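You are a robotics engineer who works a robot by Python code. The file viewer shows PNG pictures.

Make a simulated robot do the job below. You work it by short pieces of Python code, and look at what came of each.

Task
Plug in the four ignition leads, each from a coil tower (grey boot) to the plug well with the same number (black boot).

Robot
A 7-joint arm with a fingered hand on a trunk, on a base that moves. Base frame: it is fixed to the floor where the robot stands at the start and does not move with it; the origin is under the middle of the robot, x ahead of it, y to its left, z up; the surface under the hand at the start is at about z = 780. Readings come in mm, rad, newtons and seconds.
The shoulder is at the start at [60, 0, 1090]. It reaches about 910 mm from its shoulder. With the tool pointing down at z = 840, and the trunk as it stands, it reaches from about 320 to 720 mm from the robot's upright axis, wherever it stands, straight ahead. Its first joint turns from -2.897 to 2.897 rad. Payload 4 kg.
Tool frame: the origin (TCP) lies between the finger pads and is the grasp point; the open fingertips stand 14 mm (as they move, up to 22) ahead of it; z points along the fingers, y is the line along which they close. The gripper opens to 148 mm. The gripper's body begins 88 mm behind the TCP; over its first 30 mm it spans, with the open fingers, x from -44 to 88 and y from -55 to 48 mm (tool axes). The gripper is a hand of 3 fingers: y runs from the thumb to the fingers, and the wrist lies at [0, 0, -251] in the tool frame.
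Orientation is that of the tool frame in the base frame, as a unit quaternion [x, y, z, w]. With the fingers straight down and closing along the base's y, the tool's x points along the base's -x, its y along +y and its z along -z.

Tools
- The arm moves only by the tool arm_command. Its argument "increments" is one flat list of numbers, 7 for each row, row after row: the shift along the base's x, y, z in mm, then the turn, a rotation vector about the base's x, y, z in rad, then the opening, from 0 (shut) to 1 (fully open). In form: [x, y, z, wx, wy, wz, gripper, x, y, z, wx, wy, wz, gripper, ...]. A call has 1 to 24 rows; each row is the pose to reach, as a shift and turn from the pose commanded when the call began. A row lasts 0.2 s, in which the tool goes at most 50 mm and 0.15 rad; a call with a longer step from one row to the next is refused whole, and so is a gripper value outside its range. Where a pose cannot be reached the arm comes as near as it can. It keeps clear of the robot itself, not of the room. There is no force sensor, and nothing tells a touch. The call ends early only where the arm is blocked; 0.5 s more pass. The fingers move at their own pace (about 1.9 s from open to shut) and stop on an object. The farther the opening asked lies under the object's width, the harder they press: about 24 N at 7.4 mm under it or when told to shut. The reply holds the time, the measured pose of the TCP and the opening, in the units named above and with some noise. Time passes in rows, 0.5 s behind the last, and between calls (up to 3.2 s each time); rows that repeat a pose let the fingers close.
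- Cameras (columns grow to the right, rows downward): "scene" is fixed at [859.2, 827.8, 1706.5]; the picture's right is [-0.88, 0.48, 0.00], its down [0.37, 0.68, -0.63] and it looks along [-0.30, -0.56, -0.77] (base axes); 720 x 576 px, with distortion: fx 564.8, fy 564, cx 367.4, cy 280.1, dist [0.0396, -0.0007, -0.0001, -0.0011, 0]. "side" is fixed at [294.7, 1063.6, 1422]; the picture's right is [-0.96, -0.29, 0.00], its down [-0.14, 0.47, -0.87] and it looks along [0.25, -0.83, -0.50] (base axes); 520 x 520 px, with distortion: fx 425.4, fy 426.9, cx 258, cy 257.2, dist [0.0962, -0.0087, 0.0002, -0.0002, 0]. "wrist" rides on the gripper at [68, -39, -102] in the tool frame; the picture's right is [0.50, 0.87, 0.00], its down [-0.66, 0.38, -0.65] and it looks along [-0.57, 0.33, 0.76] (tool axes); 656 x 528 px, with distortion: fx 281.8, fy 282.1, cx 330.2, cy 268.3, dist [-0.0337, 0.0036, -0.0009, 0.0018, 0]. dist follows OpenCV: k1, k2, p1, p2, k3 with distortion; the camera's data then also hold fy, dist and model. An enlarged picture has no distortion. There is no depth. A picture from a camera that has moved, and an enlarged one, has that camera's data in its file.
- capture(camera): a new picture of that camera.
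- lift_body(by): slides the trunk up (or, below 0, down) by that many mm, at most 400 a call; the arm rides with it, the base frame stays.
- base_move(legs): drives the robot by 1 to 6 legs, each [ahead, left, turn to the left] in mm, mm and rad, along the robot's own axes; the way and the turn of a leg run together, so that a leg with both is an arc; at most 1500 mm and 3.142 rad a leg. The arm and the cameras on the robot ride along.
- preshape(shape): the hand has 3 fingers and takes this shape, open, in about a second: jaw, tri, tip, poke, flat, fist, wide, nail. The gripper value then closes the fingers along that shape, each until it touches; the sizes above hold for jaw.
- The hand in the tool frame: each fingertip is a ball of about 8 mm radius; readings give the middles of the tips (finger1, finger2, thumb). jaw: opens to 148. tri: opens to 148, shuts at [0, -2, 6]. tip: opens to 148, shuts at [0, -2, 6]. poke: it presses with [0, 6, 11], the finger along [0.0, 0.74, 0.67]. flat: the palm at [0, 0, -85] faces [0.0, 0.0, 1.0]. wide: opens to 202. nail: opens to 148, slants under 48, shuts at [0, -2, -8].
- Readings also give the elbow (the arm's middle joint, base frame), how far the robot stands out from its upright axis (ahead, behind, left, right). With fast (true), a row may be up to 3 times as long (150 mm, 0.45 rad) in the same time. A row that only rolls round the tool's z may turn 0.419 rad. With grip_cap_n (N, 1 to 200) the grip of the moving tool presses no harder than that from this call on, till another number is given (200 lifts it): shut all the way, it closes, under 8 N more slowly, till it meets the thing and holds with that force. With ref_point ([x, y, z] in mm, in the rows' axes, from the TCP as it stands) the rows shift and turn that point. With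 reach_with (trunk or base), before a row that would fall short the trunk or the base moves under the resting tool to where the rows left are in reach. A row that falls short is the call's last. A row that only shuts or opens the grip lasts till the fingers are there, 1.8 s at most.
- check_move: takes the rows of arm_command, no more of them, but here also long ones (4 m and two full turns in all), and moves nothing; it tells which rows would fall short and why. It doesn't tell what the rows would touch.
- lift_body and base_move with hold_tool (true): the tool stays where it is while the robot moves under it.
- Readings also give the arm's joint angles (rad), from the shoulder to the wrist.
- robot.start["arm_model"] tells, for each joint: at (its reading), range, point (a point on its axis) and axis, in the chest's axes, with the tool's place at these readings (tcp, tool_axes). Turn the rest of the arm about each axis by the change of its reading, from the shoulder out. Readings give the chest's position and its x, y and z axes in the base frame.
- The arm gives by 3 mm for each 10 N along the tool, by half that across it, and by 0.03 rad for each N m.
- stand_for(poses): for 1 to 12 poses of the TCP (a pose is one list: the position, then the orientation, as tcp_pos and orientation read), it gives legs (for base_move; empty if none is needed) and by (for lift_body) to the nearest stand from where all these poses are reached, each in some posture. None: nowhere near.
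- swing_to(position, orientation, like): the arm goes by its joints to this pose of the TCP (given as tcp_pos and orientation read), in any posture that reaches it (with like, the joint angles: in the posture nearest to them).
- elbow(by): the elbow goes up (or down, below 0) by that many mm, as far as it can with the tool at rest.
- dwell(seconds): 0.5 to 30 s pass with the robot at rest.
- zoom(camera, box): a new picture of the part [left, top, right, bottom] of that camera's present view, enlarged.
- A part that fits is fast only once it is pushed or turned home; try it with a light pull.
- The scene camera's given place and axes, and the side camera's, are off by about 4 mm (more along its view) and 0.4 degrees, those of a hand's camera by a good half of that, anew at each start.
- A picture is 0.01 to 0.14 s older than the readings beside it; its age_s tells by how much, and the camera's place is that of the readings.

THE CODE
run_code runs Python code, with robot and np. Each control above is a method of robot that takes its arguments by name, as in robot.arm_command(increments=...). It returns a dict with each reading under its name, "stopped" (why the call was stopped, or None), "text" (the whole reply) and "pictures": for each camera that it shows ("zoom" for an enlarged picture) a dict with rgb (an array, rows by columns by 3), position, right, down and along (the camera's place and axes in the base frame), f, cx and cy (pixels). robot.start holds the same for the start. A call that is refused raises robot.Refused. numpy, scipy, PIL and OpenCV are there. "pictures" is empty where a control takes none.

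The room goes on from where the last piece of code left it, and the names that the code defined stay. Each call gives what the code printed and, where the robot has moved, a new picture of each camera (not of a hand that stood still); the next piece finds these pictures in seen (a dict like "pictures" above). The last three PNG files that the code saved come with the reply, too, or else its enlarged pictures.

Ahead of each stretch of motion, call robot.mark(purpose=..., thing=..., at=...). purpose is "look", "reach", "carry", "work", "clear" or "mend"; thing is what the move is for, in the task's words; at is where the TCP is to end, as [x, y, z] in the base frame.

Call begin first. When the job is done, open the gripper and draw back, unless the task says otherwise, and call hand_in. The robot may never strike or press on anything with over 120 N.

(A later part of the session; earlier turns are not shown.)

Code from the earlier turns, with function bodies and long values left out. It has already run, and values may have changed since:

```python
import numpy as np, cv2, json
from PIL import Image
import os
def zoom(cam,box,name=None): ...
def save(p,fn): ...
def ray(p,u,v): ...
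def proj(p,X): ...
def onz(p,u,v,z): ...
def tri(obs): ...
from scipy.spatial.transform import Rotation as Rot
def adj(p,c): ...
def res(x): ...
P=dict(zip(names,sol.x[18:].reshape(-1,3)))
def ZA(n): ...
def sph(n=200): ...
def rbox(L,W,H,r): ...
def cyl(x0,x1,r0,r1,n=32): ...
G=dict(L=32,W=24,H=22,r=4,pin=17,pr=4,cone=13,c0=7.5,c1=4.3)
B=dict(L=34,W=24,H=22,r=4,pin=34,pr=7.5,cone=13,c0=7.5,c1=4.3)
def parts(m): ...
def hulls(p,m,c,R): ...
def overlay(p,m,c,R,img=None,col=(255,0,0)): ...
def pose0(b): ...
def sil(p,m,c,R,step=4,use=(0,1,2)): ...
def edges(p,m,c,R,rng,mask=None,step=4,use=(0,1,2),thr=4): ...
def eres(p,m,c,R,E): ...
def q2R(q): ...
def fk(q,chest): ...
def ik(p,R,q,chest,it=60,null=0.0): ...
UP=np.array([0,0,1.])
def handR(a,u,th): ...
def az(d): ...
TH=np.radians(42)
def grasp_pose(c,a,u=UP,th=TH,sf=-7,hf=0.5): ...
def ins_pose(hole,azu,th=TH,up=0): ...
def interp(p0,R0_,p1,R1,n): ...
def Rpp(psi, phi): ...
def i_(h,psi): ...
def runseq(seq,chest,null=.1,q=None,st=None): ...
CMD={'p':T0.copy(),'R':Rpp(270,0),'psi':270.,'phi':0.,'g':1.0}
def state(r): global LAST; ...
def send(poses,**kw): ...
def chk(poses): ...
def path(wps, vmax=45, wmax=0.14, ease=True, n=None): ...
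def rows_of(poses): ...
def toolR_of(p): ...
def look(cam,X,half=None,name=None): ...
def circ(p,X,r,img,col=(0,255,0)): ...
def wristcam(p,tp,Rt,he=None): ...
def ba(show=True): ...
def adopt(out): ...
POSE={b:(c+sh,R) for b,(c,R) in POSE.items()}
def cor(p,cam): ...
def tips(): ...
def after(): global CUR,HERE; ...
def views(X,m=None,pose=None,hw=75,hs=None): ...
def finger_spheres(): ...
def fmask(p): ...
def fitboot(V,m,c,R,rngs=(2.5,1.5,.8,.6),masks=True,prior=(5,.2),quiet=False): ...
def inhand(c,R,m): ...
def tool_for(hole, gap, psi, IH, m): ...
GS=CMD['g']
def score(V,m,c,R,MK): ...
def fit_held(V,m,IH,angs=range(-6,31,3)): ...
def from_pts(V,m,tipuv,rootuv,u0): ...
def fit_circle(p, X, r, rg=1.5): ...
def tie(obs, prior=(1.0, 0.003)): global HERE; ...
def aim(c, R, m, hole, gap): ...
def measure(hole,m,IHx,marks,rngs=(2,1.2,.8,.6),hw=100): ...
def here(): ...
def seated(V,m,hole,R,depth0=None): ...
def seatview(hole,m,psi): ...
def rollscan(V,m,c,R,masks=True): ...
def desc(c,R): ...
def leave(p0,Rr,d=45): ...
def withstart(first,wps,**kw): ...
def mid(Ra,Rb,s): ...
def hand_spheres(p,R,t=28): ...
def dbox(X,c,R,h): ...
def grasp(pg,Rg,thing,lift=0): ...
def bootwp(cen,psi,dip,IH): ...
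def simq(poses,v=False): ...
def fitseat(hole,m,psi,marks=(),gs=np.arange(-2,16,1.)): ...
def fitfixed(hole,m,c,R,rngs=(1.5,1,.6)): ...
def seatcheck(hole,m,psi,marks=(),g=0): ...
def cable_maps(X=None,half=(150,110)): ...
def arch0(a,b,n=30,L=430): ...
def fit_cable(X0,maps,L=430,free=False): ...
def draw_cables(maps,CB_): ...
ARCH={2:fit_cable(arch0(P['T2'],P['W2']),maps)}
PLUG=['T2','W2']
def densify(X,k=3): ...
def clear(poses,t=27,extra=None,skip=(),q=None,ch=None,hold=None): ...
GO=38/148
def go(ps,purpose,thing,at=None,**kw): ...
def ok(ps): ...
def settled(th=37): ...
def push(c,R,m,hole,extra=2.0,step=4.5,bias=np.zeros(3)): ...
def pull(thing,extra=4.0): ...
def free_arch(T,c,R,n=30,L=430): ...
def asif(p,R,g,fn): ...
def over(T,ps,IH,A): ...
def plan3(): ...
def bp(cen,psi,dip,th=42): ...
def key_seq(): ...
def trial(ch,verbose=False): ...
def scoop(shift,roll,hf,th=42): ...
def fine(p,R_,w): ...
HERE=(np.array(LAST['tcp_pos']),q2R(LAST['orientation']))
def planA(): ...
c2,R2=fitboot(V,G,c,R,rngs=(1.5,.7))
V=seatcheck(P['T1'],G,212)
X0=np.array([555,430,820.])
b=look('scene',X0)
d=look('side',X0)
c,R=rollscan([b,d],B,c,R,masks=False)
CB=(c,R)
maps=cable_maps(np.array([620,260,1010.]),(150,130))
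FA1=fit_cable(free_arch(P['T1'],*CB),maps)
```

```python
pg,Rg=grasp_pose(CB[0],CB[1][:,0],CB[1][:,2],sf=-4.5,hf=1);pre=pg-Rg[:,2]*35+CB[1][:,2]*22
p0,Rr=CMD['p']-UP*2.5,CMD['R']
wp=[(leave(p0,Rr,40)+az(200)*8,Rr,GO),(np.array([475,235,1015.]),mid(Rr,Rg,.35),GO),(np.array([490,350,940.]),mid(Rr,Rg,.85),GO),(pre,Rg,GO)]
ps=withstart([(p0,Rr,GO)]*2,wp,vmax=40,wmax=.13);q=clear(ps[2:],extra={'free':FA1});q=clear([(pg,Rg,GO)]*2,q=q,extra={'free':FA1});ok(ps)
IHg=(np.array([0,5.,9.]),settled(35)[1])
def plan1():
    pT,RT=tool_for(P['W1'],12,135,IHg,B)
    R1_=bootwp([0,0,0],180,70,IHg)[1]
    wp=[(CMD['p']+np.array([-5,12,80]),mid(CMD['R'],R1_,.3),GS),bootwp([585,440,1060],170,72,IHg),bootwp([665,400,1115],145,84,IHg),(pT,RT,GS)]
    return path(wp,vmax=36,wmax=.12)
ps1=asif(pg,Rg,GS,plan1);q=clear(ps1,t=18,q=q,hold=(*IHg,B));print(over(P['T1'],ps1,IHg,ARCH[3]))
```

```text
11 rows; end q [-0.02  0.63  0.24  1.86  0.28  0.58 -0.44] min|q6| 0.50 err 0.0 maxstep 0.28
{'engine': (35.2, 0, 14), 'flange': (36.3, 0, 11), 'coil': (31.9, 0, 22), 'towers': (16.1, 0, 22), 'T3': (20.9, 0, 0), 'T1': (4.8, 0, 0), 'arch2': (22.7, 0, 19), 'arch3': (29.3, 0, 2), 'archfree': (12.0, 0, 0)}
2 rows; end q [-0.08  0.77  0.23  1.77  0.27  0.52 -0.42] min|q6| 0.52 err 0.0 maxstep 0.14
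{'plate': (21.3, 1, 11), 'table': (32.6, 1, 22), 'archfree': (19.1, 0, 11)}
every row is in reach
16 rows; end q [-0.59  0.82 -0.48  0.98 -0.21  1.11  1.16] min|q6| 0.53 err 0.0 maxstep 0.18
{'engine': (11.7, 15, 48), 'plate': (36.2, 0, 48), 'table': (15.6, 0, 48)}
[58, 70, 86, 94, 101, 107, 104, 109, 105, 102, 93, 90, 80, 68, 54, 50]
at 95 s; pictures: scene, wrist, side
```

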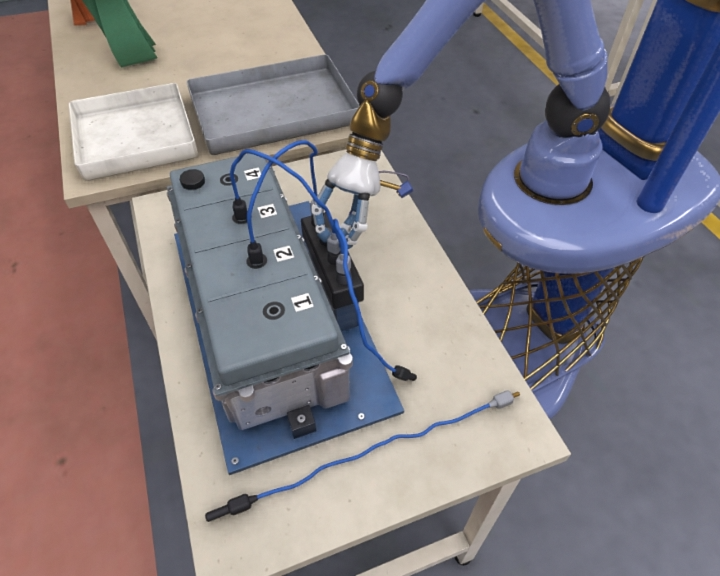

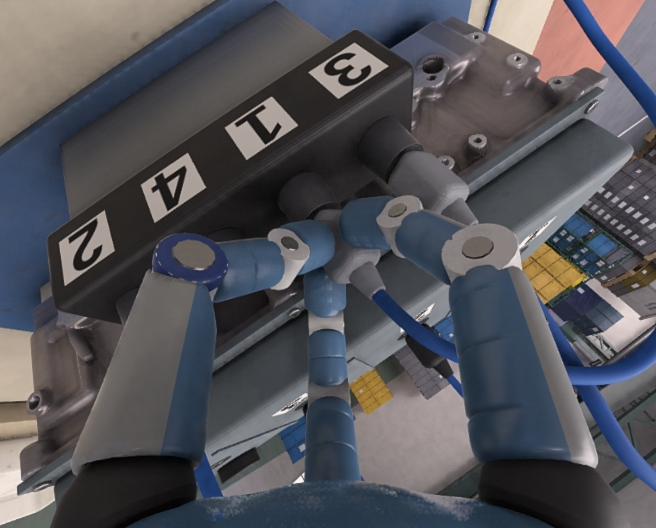

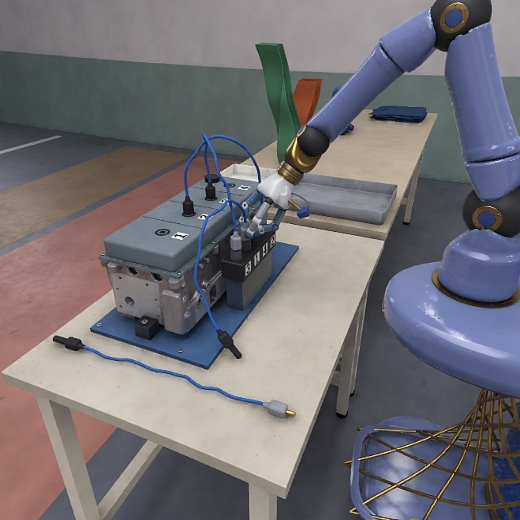

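```python
go(ps,'reach','black boot of the lead on tower 1',at=pg);after()
V=views(CB[0]+CB[1][:,0]*8,hw=75)
c,R=fitboot(V,B,*CB,rngs=(4,2.5,1.5,1,.6));desc(c,R)
```

```text
{'stopped': None, 'clock': 98.5, 'tcp_pos': [535.4, 386.6, 878.1], 'orientation': [0.532, 0.832, 0.142, -0.063], 'width': 38.5, 'fingertips': [[23.5, 14.4, 6.4], [-22.2, 13.0, 6.4], [0.5, -26.7, 4.8]], 'joint angles': [-0.047, 0.623, 0.223, 1.85, 0.297, 0.585, -0.449]}
meas-cmd [-0.15  1.29  1.42] [-0.37 -0.14  0.19]
fit n [140, 99, 164] med [0.05, 0.21, 0.09]
centre [561.48 411.87 822.93] azimuth 182.0 dip 54.8 roll -28.4 up face [-0.7  -0.5   0.51]
at 98 s; pictures: scene, wrist, side, a.png, b.png, c.png
```

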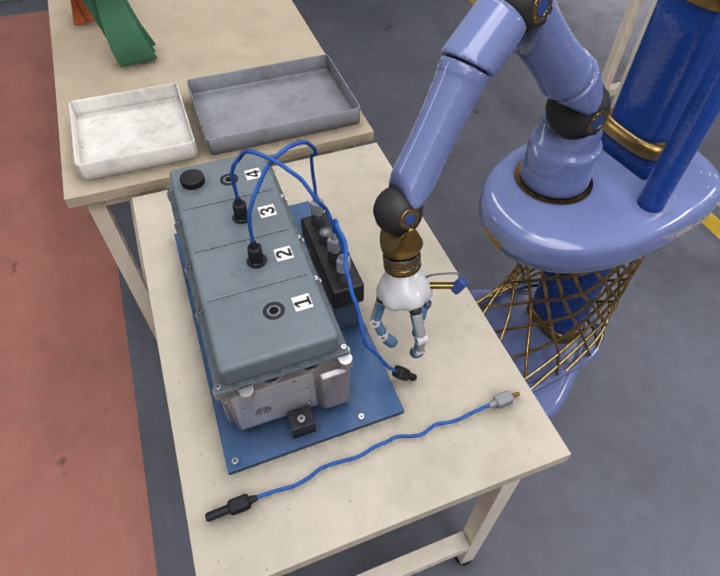

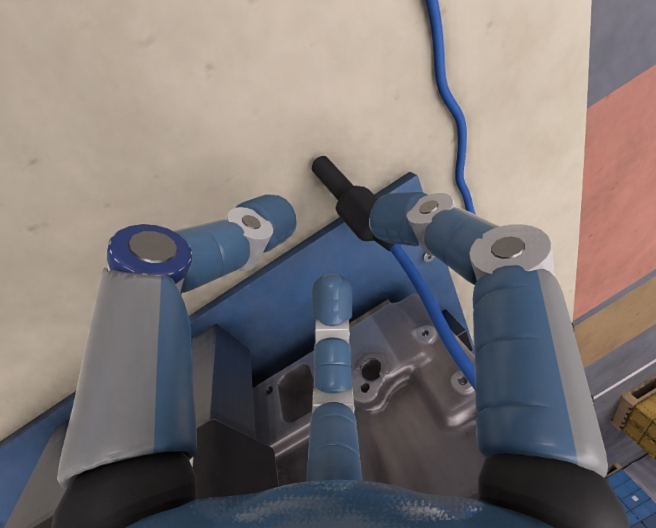

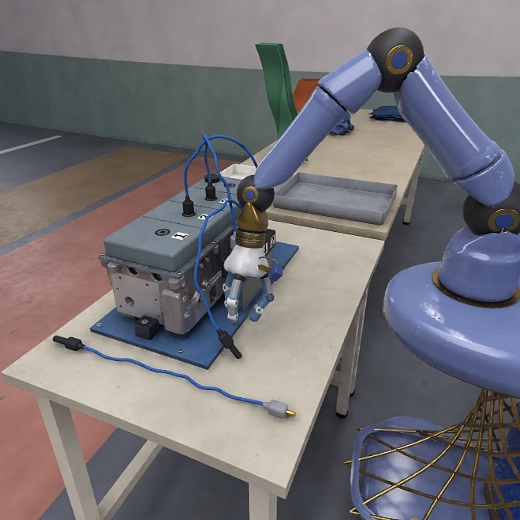

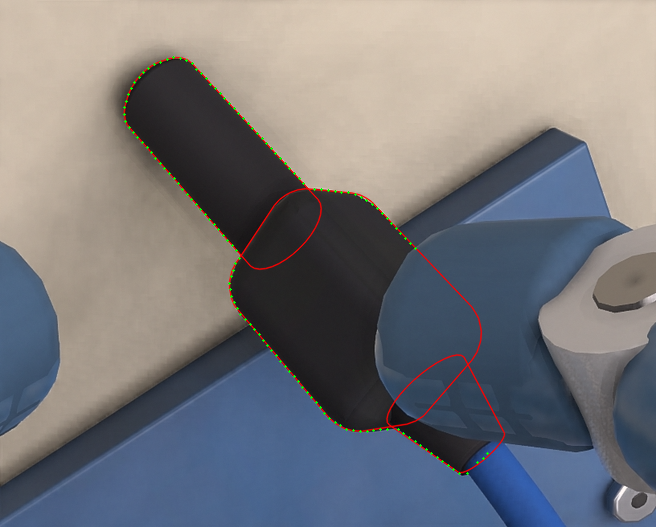

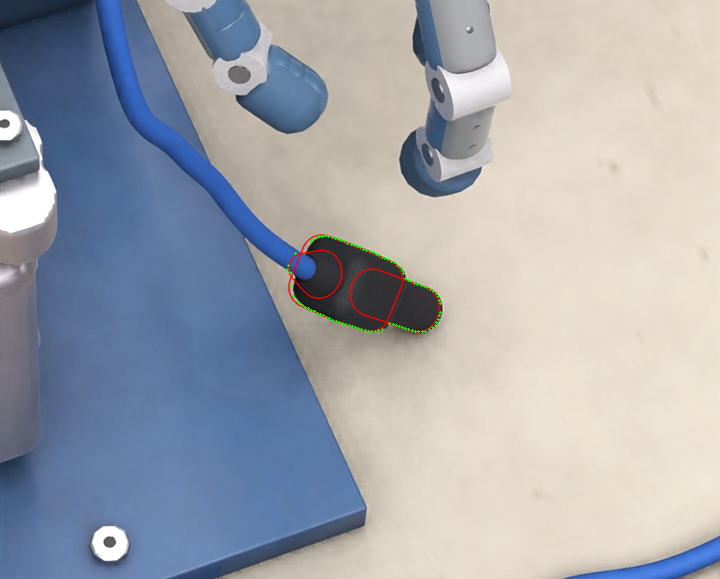

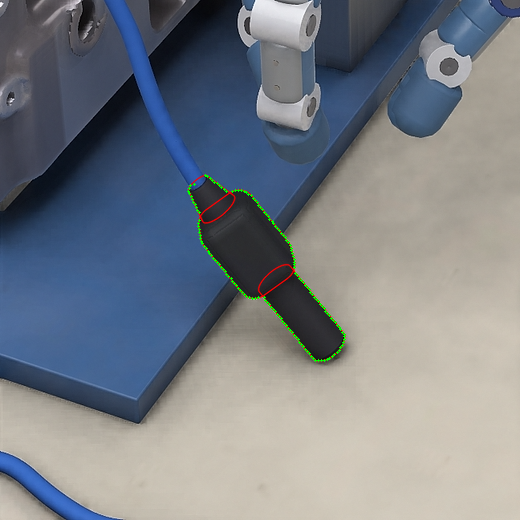

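```python
CB=(c,R);pg,Rg=grasp_pose(c,R[:,0],R[:,2],sf=-4.5,hf=1);pg=pg-(HERE[0]-CMD['p'])
ps1=asif(pg,Rg,GS,plan1)
if ok([(pg,Rg,GO)]+ps1):
    grasp(pg,Rg,'black boot of the lead on tower 1')
    V=[look('wrist',CB[0]+CB[1][:,0]*10,half=100),look('side',CB[0]),look('scene',CB[0])]
    c,R=fitboot(V,B,CB[0]+CB[1][:,2]*2,CB[1],rngs=(3,2,1,.6),prior=(5,.08));desc(c,R);IH=inhand(c,R,B)
```

```text
every row is in reach
{'stopped': None, 'clock': 101.7, 'tcp_pos': [551.6, 405.5, 829.5], 'orientation': [0.533, 0.83, 0.148, -0.068], 'width': 27.0, 'fingertips': [[16.0, 5.5, 2.7], [-16.2, 5.5, 2.6], [0.1, -12.3, 0.4]], 'joint angles': [-0.073, 0.773, 0.227, 1.761, 0.297, 0.522, -0.452]}
meas-cmd [-1.62  0.84 -0.72] [-0.1  -0.25  0.14]
fit n [47, 93, 53] med [0.3, 0.25, 0.15]
centre [556.73 410.94 826.07] azimuth 179.7 dip 59.2 roll -28.3 up face [-0.76 -0.47  0.45]
in hand: centre [2.23 5.53 5.64] axis [-0.02 -0.61  0.79] theta 37.6 tips in boot frame [[-2.5, -13.7, 2.3], [-2.1, 18.5, 1.2], [6.8, 2.6, 17.2]]
at 102 s; pictures: scene, wrist, side, a.png, b.png, c.png
```

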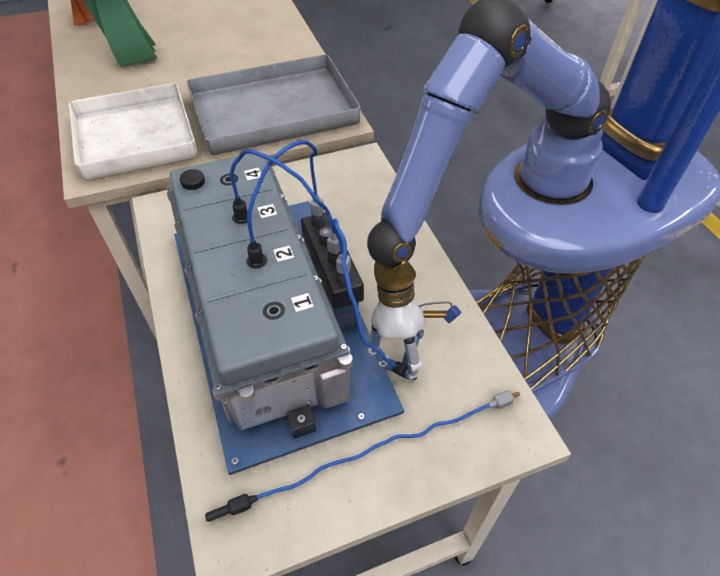

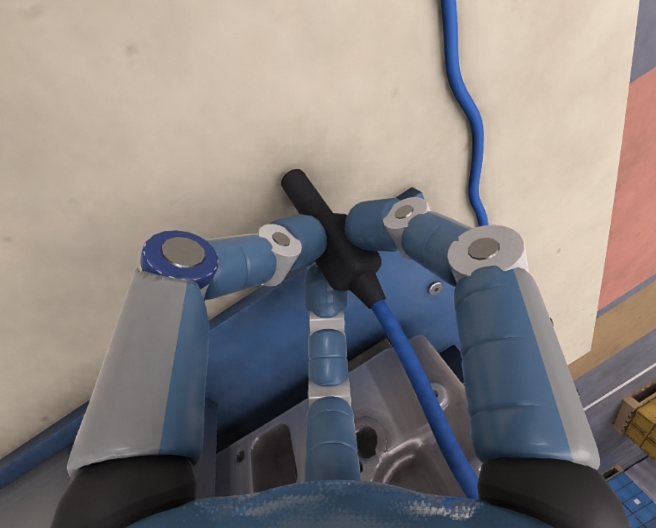

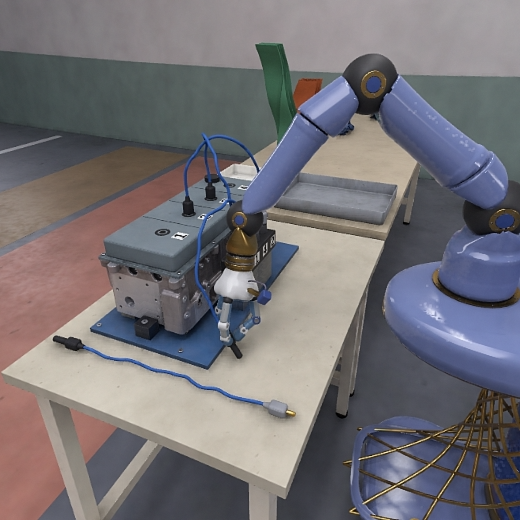

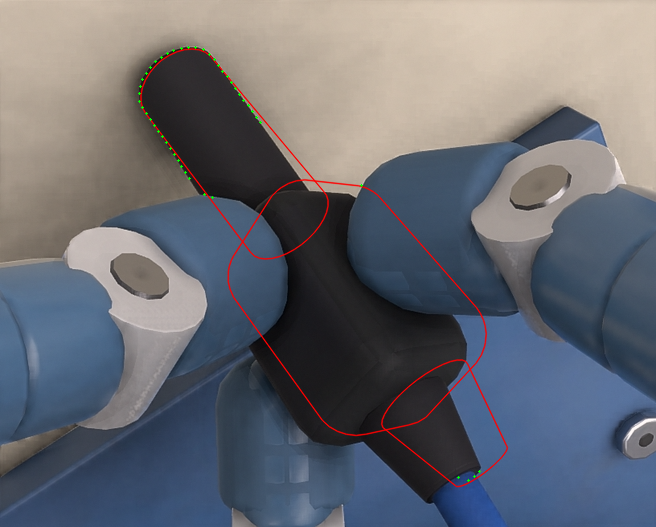

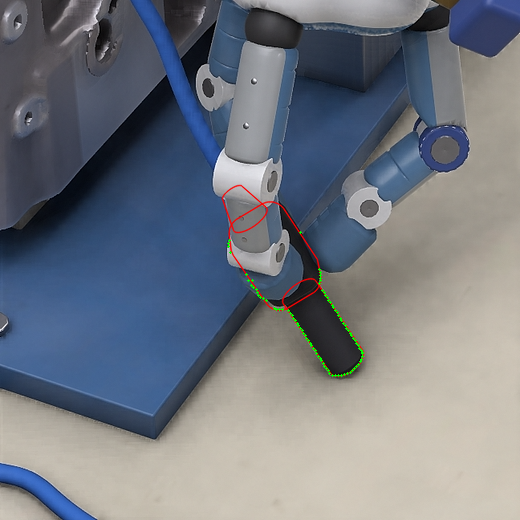

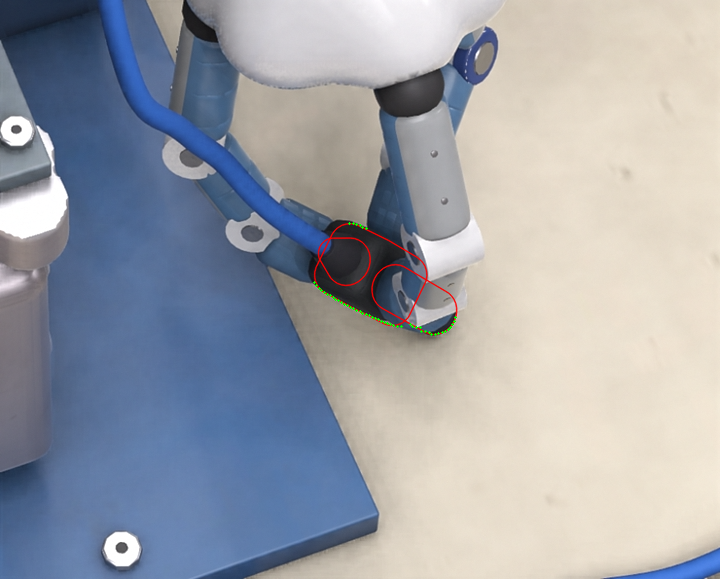

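```python
go(ps1,'carry','black boot to plug well 1');after()
IHg=(np.array([0,5.,6.5]),settled(35)[1])
V,c,R,IH2=measure(P['W1'],B,IHg,[('W1',17.3)],rngs=(5,3,1.5,.8,.6))
```

```text
{'stopped': None, 'clock': 105.4, 'tcp_pos': [733.5, 317.4, 1069.7], 'orientation': [0.88, 0.367, 0.113, 0.28], 'width': 25.9, 'fingertips': [[16.0, 5.5, 2.7], [-16.3, 5.6, 3.0], [-0.3, -10.7, 0.3]], 'joint angles': [-0.579, 0.831, -0.468, 0.965, -0.222, 1.112, 1.155]}
meas-cmd [ 1.29 -1.24 -3.02] [-0.37  0.17  0.16]
tie [ 1.76 -0.45  0.7 ] [-0.02 -0.06  0.  ] res [ 0.04 -0.  ]
fit n [89, 48, 108] med [0.04, 0.06, 0.09]
in hand: centre [-0.01  5.32  5.19] axis [ 0.02 -0.56  0.83] theta 34.0 tips in boot frame [[-1.8, -16.1, 1.2], [-2.3, 16.2, 1.0], [4.9, 0.4, 16.0]]
tip-hole [ 3.01 -0.51 13.03] axis [0.026, -0.003, -1.0] true-cmd [ 3.04 -1.69 -2.32]
at 105 s; pictures: scene, wrist, side, a.png, b.png, c.png
```

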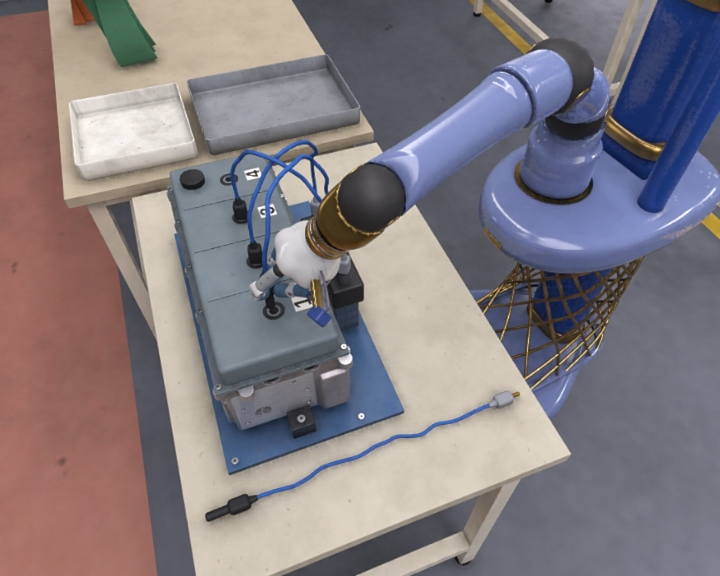

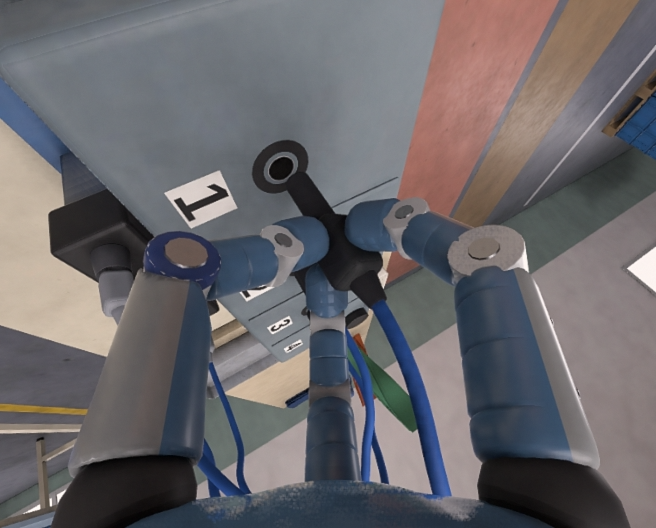

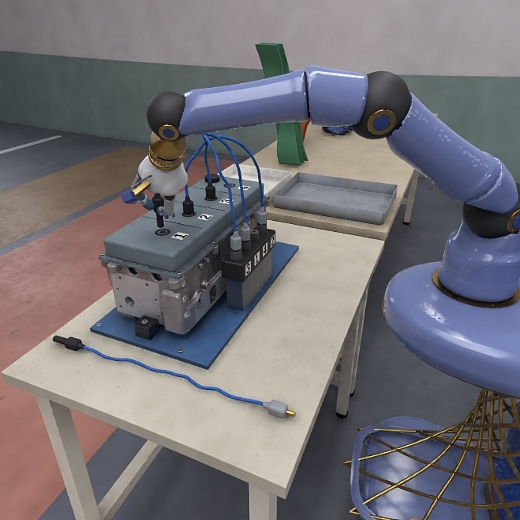

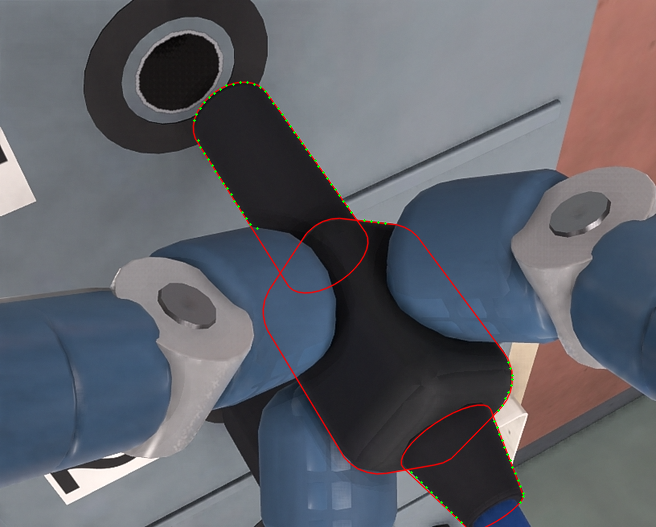

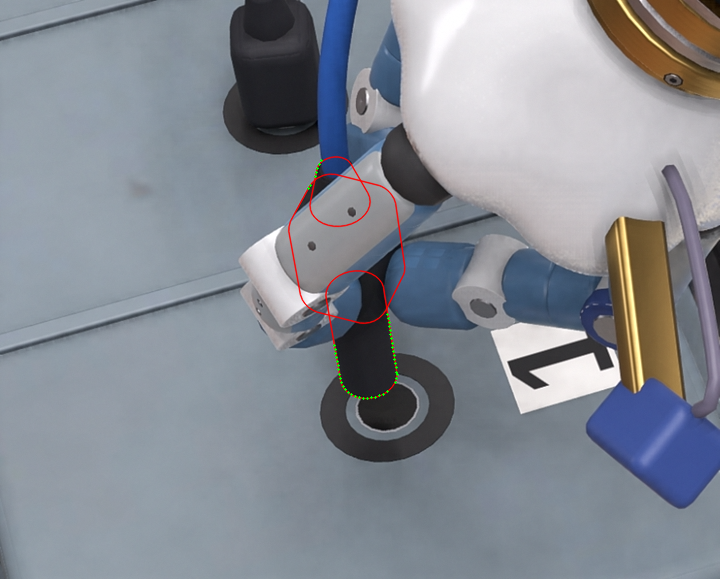

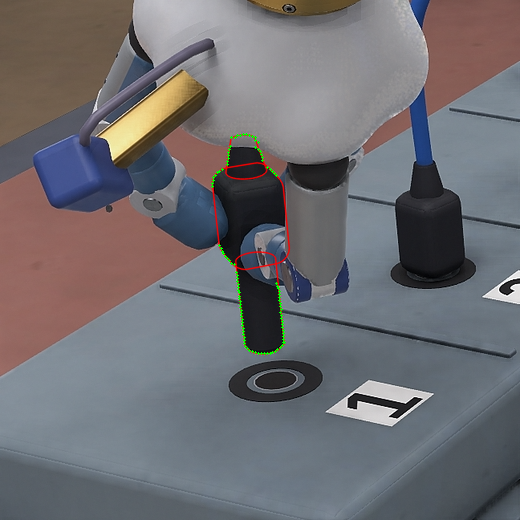

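```python
p1,R1=aim(c,R,B,P['W1'],3)
go(path([(p1,R1,GS)],n=3),'carry','black boot to plug well 1');after()
V,c,R,IH2=measure(P['W1'],B,IH2,[('W1',17.3)])
e=c+R[:,0]*51.5-P['W1']
if np.hypot(e[0],e[1])<3 and e[2]>0:
    ps=push(c,R,B,P['W1'],extra=9.5,step=6)
    go(ps,'work','press black boot into plug well 1');after()
    V=seatcheck(P['W1'],B,135)
```

```text
{'stopped': None, 'clock': 106.5, 'tcp_pos': [730.2, 319.8, 1061.9], 'orientation': [0.881, 0.371, 0.105, 0.274], 'width': 25.3, 'fingertips': [[16.0, 5.5, 2.7], [-14.2, 6.2, 3.4], [-0.3, -10.7, 0.3]], 'joint angles': [-0.574, 0.845, -0.457, 0.956, -0.213, 1.124, 1.148]}
meas-cmd [-0.36  0.83 -0.96] [-0.32 -0.1   0.35]
tie [ 2.15 -0.15  0.55] [-0.01 -0.07  0.01] res [ 0.05 -0.01]
fit n [91, 47, 104] med [0.07, 0.05, 0.09]
in hand: centre [-0.29  5.34  6.11] axis [ 0.02 -0.55  0.84] theta 33.1 tips in boot frame [[-2.6, -16.3, 2.1], [-3.0, 13.9, 0.4], [3.9, 0.5, 16.6]]
tip-hole [-0.21  0.94  4.65] axis [0.013, -0.009, -1.0] true-cmd [1.97 0.26 0.07]
{'stopped': None, 'clock': 108.7, 'tcp_pos': [730.5, 320.0, 1021.3], 'orientation': [0.882, 0.372, 0.103, 0.271], 'width': 25.8, 'fingertips': [[15.1, 8.5, 3.0], [-14.5, 6.3, 3.3], [-0.4, -10.0, 1.4]], 'joint angles': [-0.579, 0.876, -0.456, 1.03, -0.211, 1.035, 1.182]}
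meas-cmd [-0.98  2.43  6.96] [-0.56 -0.5   0.38]
at 109 s; pictures: scene, wrist, side, a.png
```

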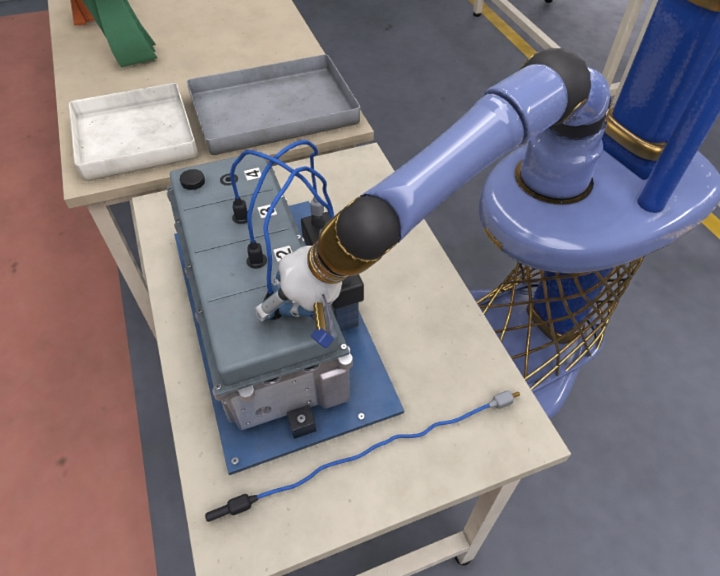

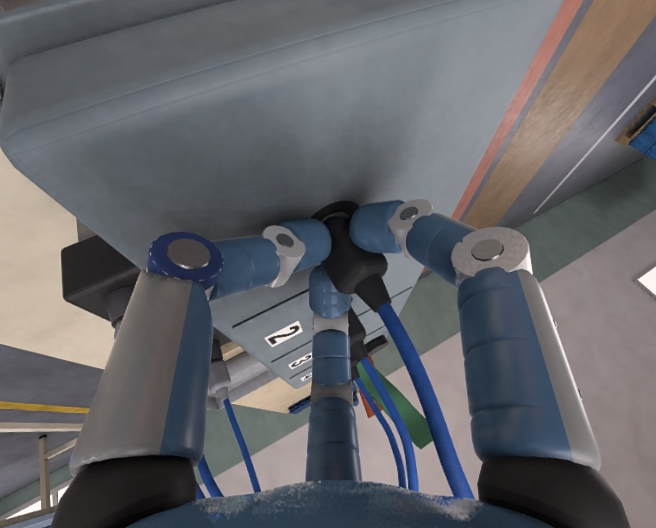

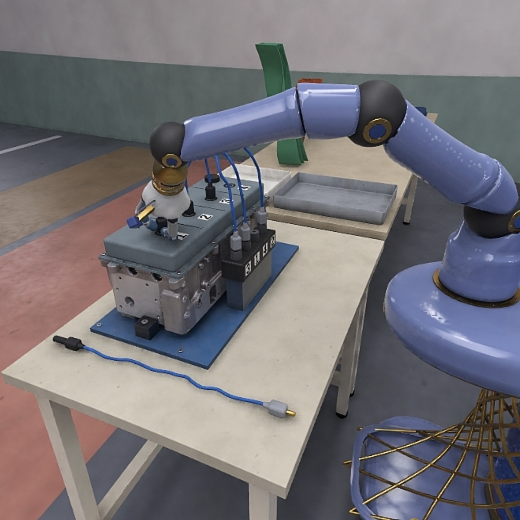

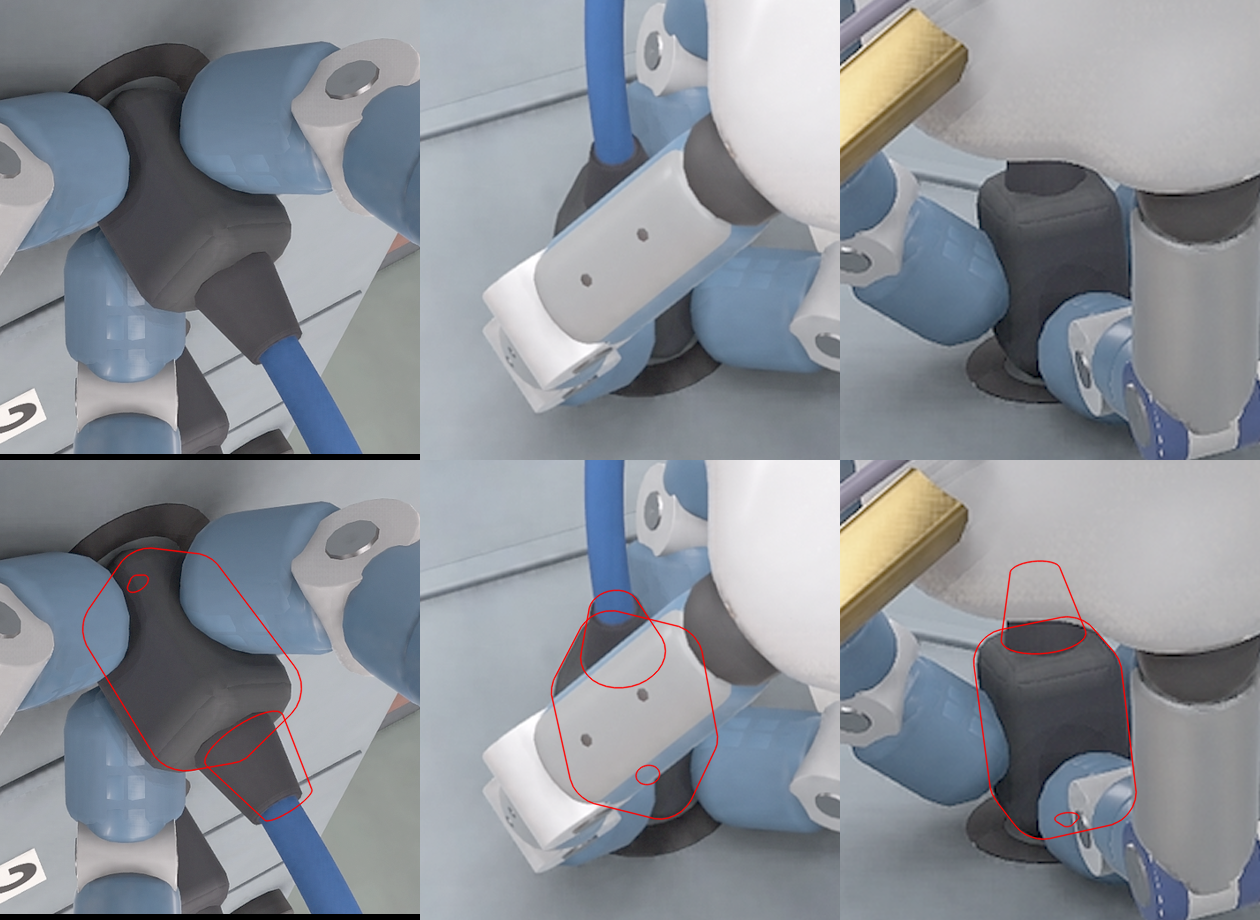

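```python
pull('black boot in plug well 1',extra=4);PLUG.append('W1')
V=seatcheck(P['W1'],B,135);os.replace('a.png','c0.png')
maps=cable_maps(np.array([650,200,1100.]),(110,100))
ARCH[1]=fit_cable(arch0(P['T1'],P['W1']),maps)
for k in(2,3): ARCH[k]=fit_cable(ARCH[k],maps)
draw_cables(maps,ARCH.values());print({k:v[::3].round().tolist() for k,v in ARCH.items()})
Image.open('c0.png').save('c.png');os.remove('c0.png')
```

```text
{'stopped': None, 'clock': 109.6, 'tcp_pos': [731.7, 318.0, 1022.3], 'orientation': [0.883, 0.372, 0.098, 0.268], 'width': 25.5, 'fingertips': [[16.3, 7.5, 2.5], [-14.6, 5.6, 3.0], [0.3, -10.9, 2.7]], 'joint angles': [-0.571, 0.874, -0.45, 1.016, -0.204, 1.052, 1.169]}
meas-cmd [ 0.22  0.43 -3.  ] [-0.44  0.15  0.22]
{2: [[570.0, 103.0, 999.0], [573.0, 103.0, 1042.0], [576.0, 110.0, 1082.0], [577.0, 130.0, 1118.0], [588.0, 150.0, 1150.0], [618.0, 162.0, 1171.0], [659.0, 177.0, 1167.0], [696.0, 196.0, 1147.0], [718.0, 206.0, 1118.0], [724.0, 205.0, 1080.0]], 3: [[590.0, 252.0, 999.0], [595.0, 247.0, 1045.0], [605.0, 243.0, 1091.0], [622.0, 243.0, 1130.0], [638.0, 221.0, 1155.0], [645.0, 180.0, 1152.0], [651.0, 138.0, 1139.0], [674.0, 106.0, 1131.0], [705.0, 98.0, 1114.0], [712.0, 99.0, 1079.0]], 1: [[583.0, 202.0, 999.0], [586.0, 201.0, 1042.0], [592.0, 203.0, 1083.0], [598.0, 209.0, 1122.0], [615.0, 215.0, 1156.0], [645.0, 222.0, 1168.0], [680.0, 233.0, 1153.0], [705.0, 248.0, 1129.0], [721.0, 278.0, 1105.0], [736.0, 308.0, 1078.0]]}
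at 110 s; pictures: scene, wrist, side, a.png, b.png, c.png
```

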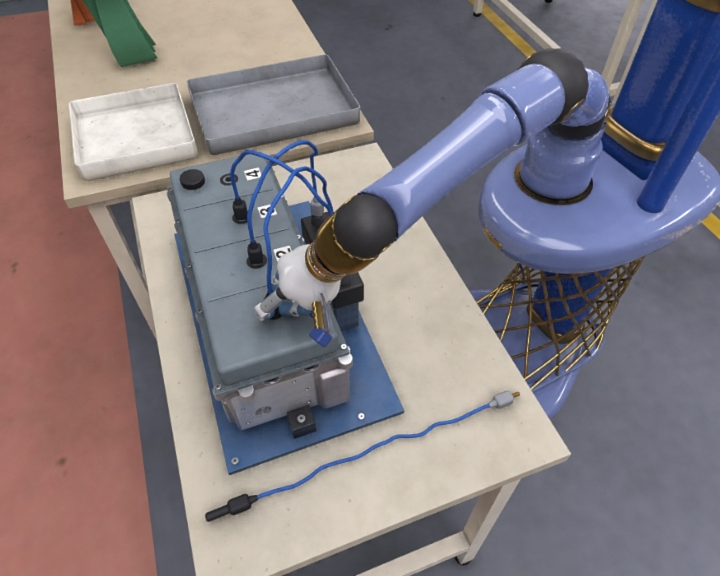

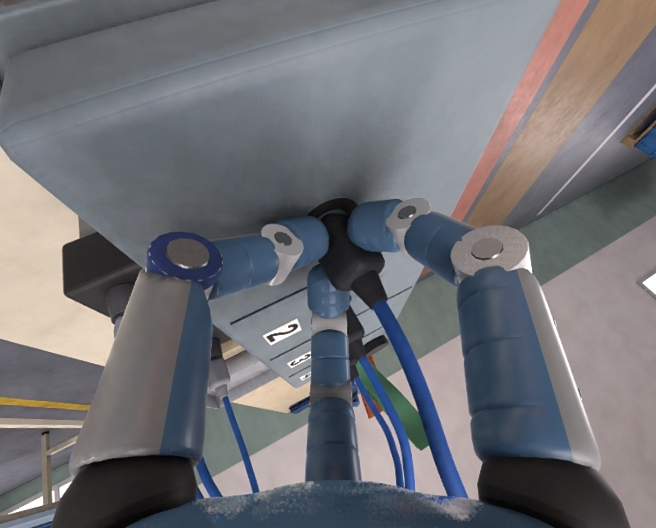

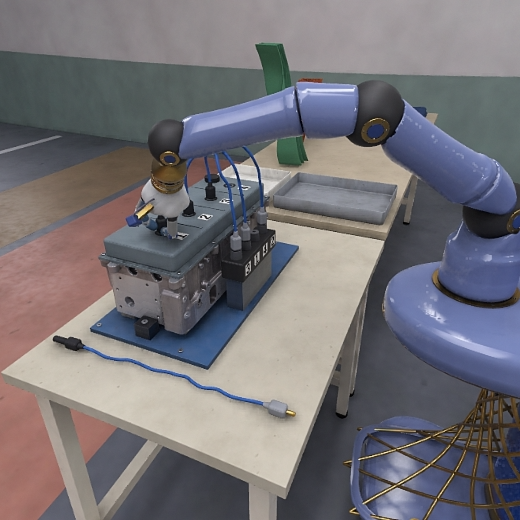

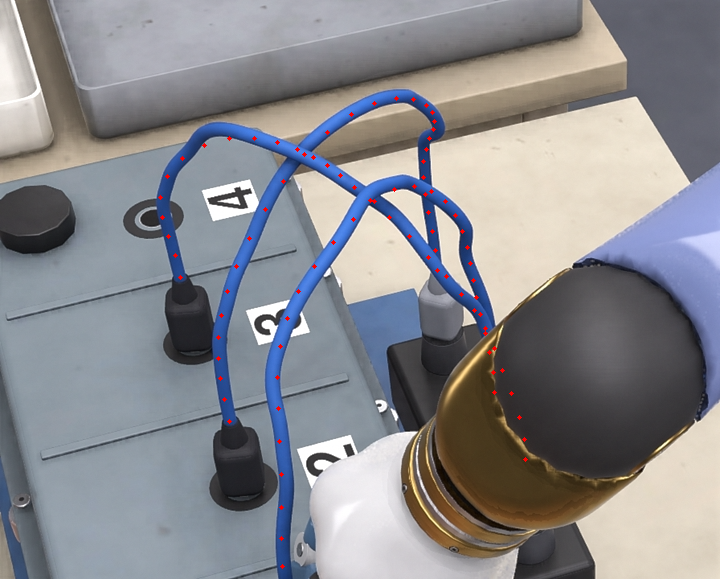

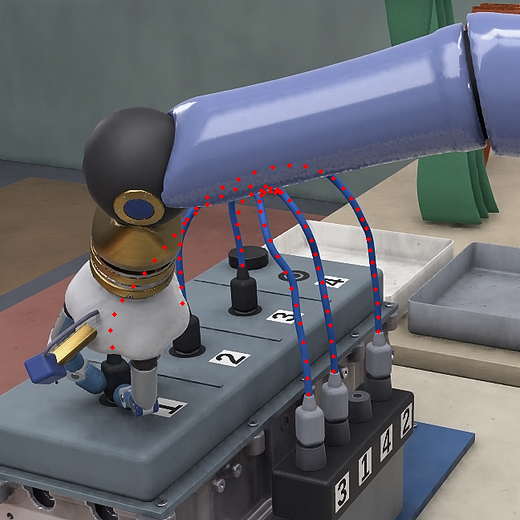

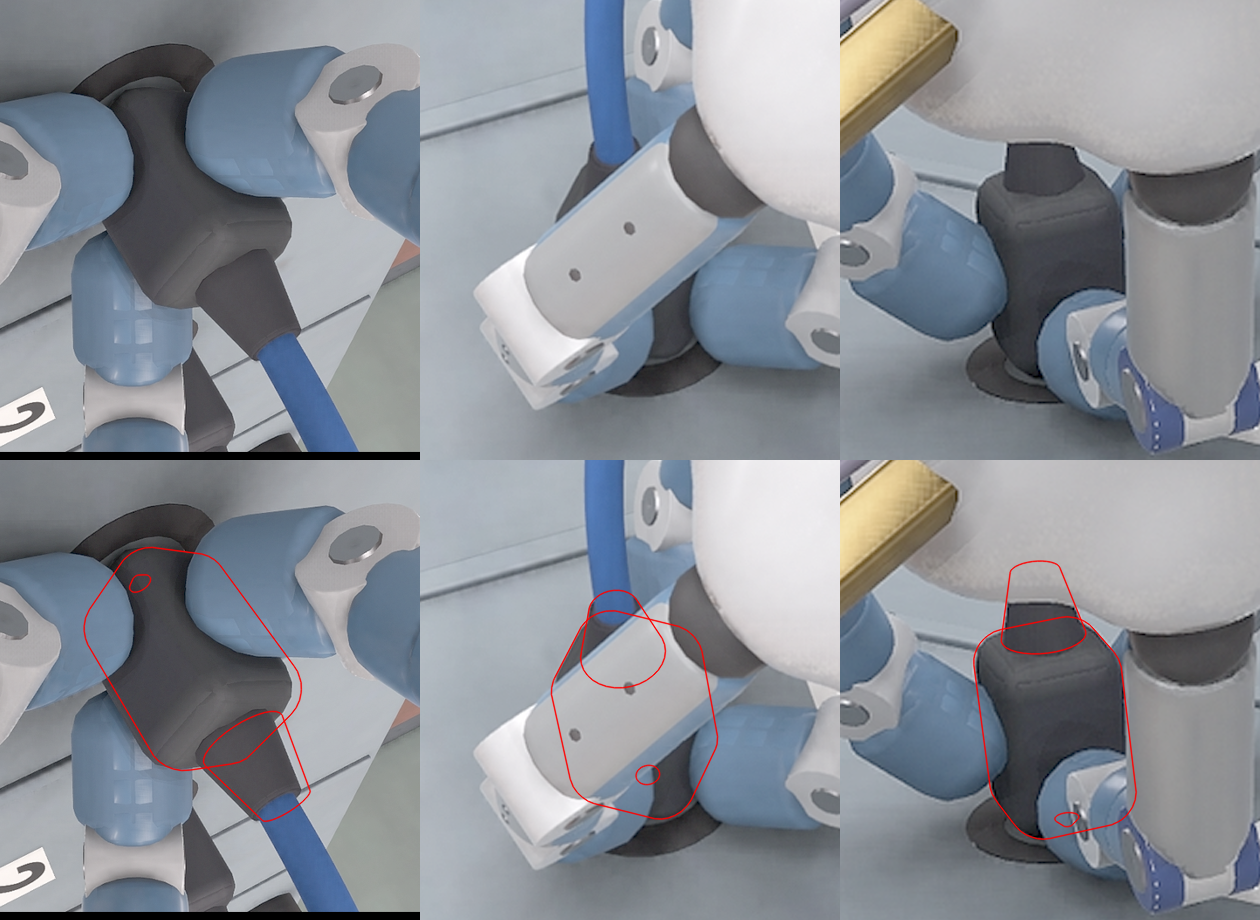

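```python
ARCH[1]=(ARCH[1]+arch0(P['T1'],P['W1']))/2
pg,Rg=grasp_pose(POSE['Dg'][0],POSE['Dg'][1][:,0],sf=-4.5,hf=1.2);pre=pg-Rg[:,2]*40+UP*12
p0,Rr=CMD['p']-UP*2.5,CMD['R']
wp=[(leave(p0,Rr,45)+az(120)*10,Rr,GO),(np.array([610,450,1075.]),Rpp(150,-5),GO),(np.array([500,515,950.]),Rpp(170,32),GO),(pre,Rg,GO)]
ps=withstart([(p0,Rr,GO)]*2,wp,vmax=42,wmax=.135);q=clear(ps[2:]);q=clear([(pg,Rg,GO)]*2,q=q);ok(ps+[(pg,Rg,GO)])
IHg=(np.array([0,5.,9.]),settled(37)[1])
def planD(psi):
    pT,RT=tool_for(P['T4'],12,psi,IHg,G)
    wp=[bootwp([408,530,890],175,14,IHg),bootwp([375,535,1030],178,42,IHg),bootwp([340,510,1095],186,66,IHg),bootwp([350,380,1095],200,70,IHg),bootwp([400,230,1080],210,74,IHg),bootwp([490,152,1045],psi+10,84,IHg),(pT+az(psi-4)*32+UP*10,RT,GS),(pT,RT,GS)]
    return path(wp,vmax=42,wmax=.12)
for psi in(178,186,194):
    psD=asif(pg,Rg,GS,lambda:planD(psi));print('psi',psi);q2=clear(psD,t=18,q=q,hold=(*IHg,G))
    p_,R_=tool_for(P['T4'],-16,psi,IHg,G);clear([(p_,R_,GO)]*2,t=18,q=q2,skip=('towers','coil','engine','flange'));clear([(p_,R_,GO)]*2,t=24,q=q2,skip=('towers','coil','engine','flange'))
```

```text
16 rows; end q [-0.45  1.28  0.09  0.85  0.36  1.72  0.54] min|q6| 1.08 err 0.0 maxstep 0.10
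{'engine': (6.1, 0, 22), 'table': (39.2, 15, 0), 'W1': (2.9, 0, 11), 'arch1': (12.6, 0, 11)}
2 rows; end q [-0.47  1.27  0.1   1.01  0.37  1.58  0.5 ] min|q6| 1.58 err 0.0 maxstep 0.16
{'table': (0.4, 1, 0)}
every row is in reach
psi 178
25 rows; end q [-2.46 -0.2  -2.57  2.23 -0.32  0.11  0.19] min|q6| 0.10 err 1.9 maxstep 1.16
{'coil': (36.3, 24, 48), 'towers': (11.8, 24, 48), 'table': (22.2, 0, 47), 'T2': (18.3, 24, 11), 'T1': (18.2, 24, 0), 'arch2': (-0.2, 24, 16), 'arch1': (5.9, 24, 4)}
2 rows; end q [-2.62 -0.23 -2.57  2.28 -0.52  0.01  0.39] min|q6| 0.01 err 144.7 maxstep 0.16
{'T2': (0.1, 0, 14), 'T1': (0.4, 1, 3), 'arch2': (-0.9, 0, 16), 'arch1': (5.2, 1, 4)}
2 rows; end q [-2.62 -0.23 -2.57  2.28 -0.52  0.01  0.39] min|q6| 0.01 err 144.7 maxstep 0.16
{'T2': (-2.1, 0, 14), 'T1': (-2.3, 1, 2), 'arch2': (-5.1, 1, 16), 'arch1': (0.3, 1, 4)}
psi 186
25 rows; end q [-2.14 -0.26 -2.28  2.21 -0.06  0.14 -0.27] min|q6| 0.14 err 0.0 maxstep 0.58
{'coil': (36.3, 24, 48), 'towers': (11.8, 24, 48), 'table': (21.6, 0, 47), 'T2': (18.7, 24, 11), 'T1': (18.4, 24, 0), 'arch2': (-4.7, 24, 17), 'arch1': (9.4, 24, 3)}
2 rows; end q [-2.27 -0.31 -2.42  2.24 -0.11  0.05 -0.23] min|q6| 0.05 err 0.0 maxstep 0.14
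{'T2': (0.6, 1, 14), 'T1': (1.2, 0, 3), 'arch2': (-6.0, 0, 17), 'arch1': (9.0, 0, 4)}
2 rows; end q [-2.27 -0.31 -2.42  2.24 -0.11  0.05 -0.23] min|q6| 0.05 err 0.0 maxstep 0.14
{'T2': (-1.1, 0, 14), 'T1': (-2.0, 0, 2), 'arch2': (-9.1, 1, 17), 'arch1': (4.1, 1, 3)}
psi 194
25 rows; end q [-1.95 -0.36 -2.09  2.18 -0.08  0.19 -0.44] min|q6| 0.19 err 0.0 maxstep 0.37
{'coil': (36.3, 24, 48), 'towers': (11.8, 24, 48), 'table': (21.6, 0, 47), 'T2': (18.5, 23, 11), 'T1': (18.8, 24, 0), 'arch2': (-9.8, 24, 17), 'arch1': (12.4, 24, 3)}
2 rows; end q [-2.05 -0.41 -2.2   2.21 -0.12  0.11 -0.42] min|q6| 0.11 err 0.0 maxstep 0.11
{'T2': (2.0, 1, 14), 'T1': (3.3, 1, 3), 'arch2': (-9.3, 1, 17), 'arch1': (12.8, 0, 3)}
2 rows; end q [-2.05 -0.41 -2.2   2.21 -0.12  0.11 -0.42] min|q6| 0.11 err 0.0 maxstep 0.11
{'T2': (1.5, 0, 14), 'T1': (-0.6, 1, 2), 'arch2': (-10.4, 0, 17), 'arch1': (7.5, 0, 3)}
at 110 s; pictures: scene, wrist, side
```

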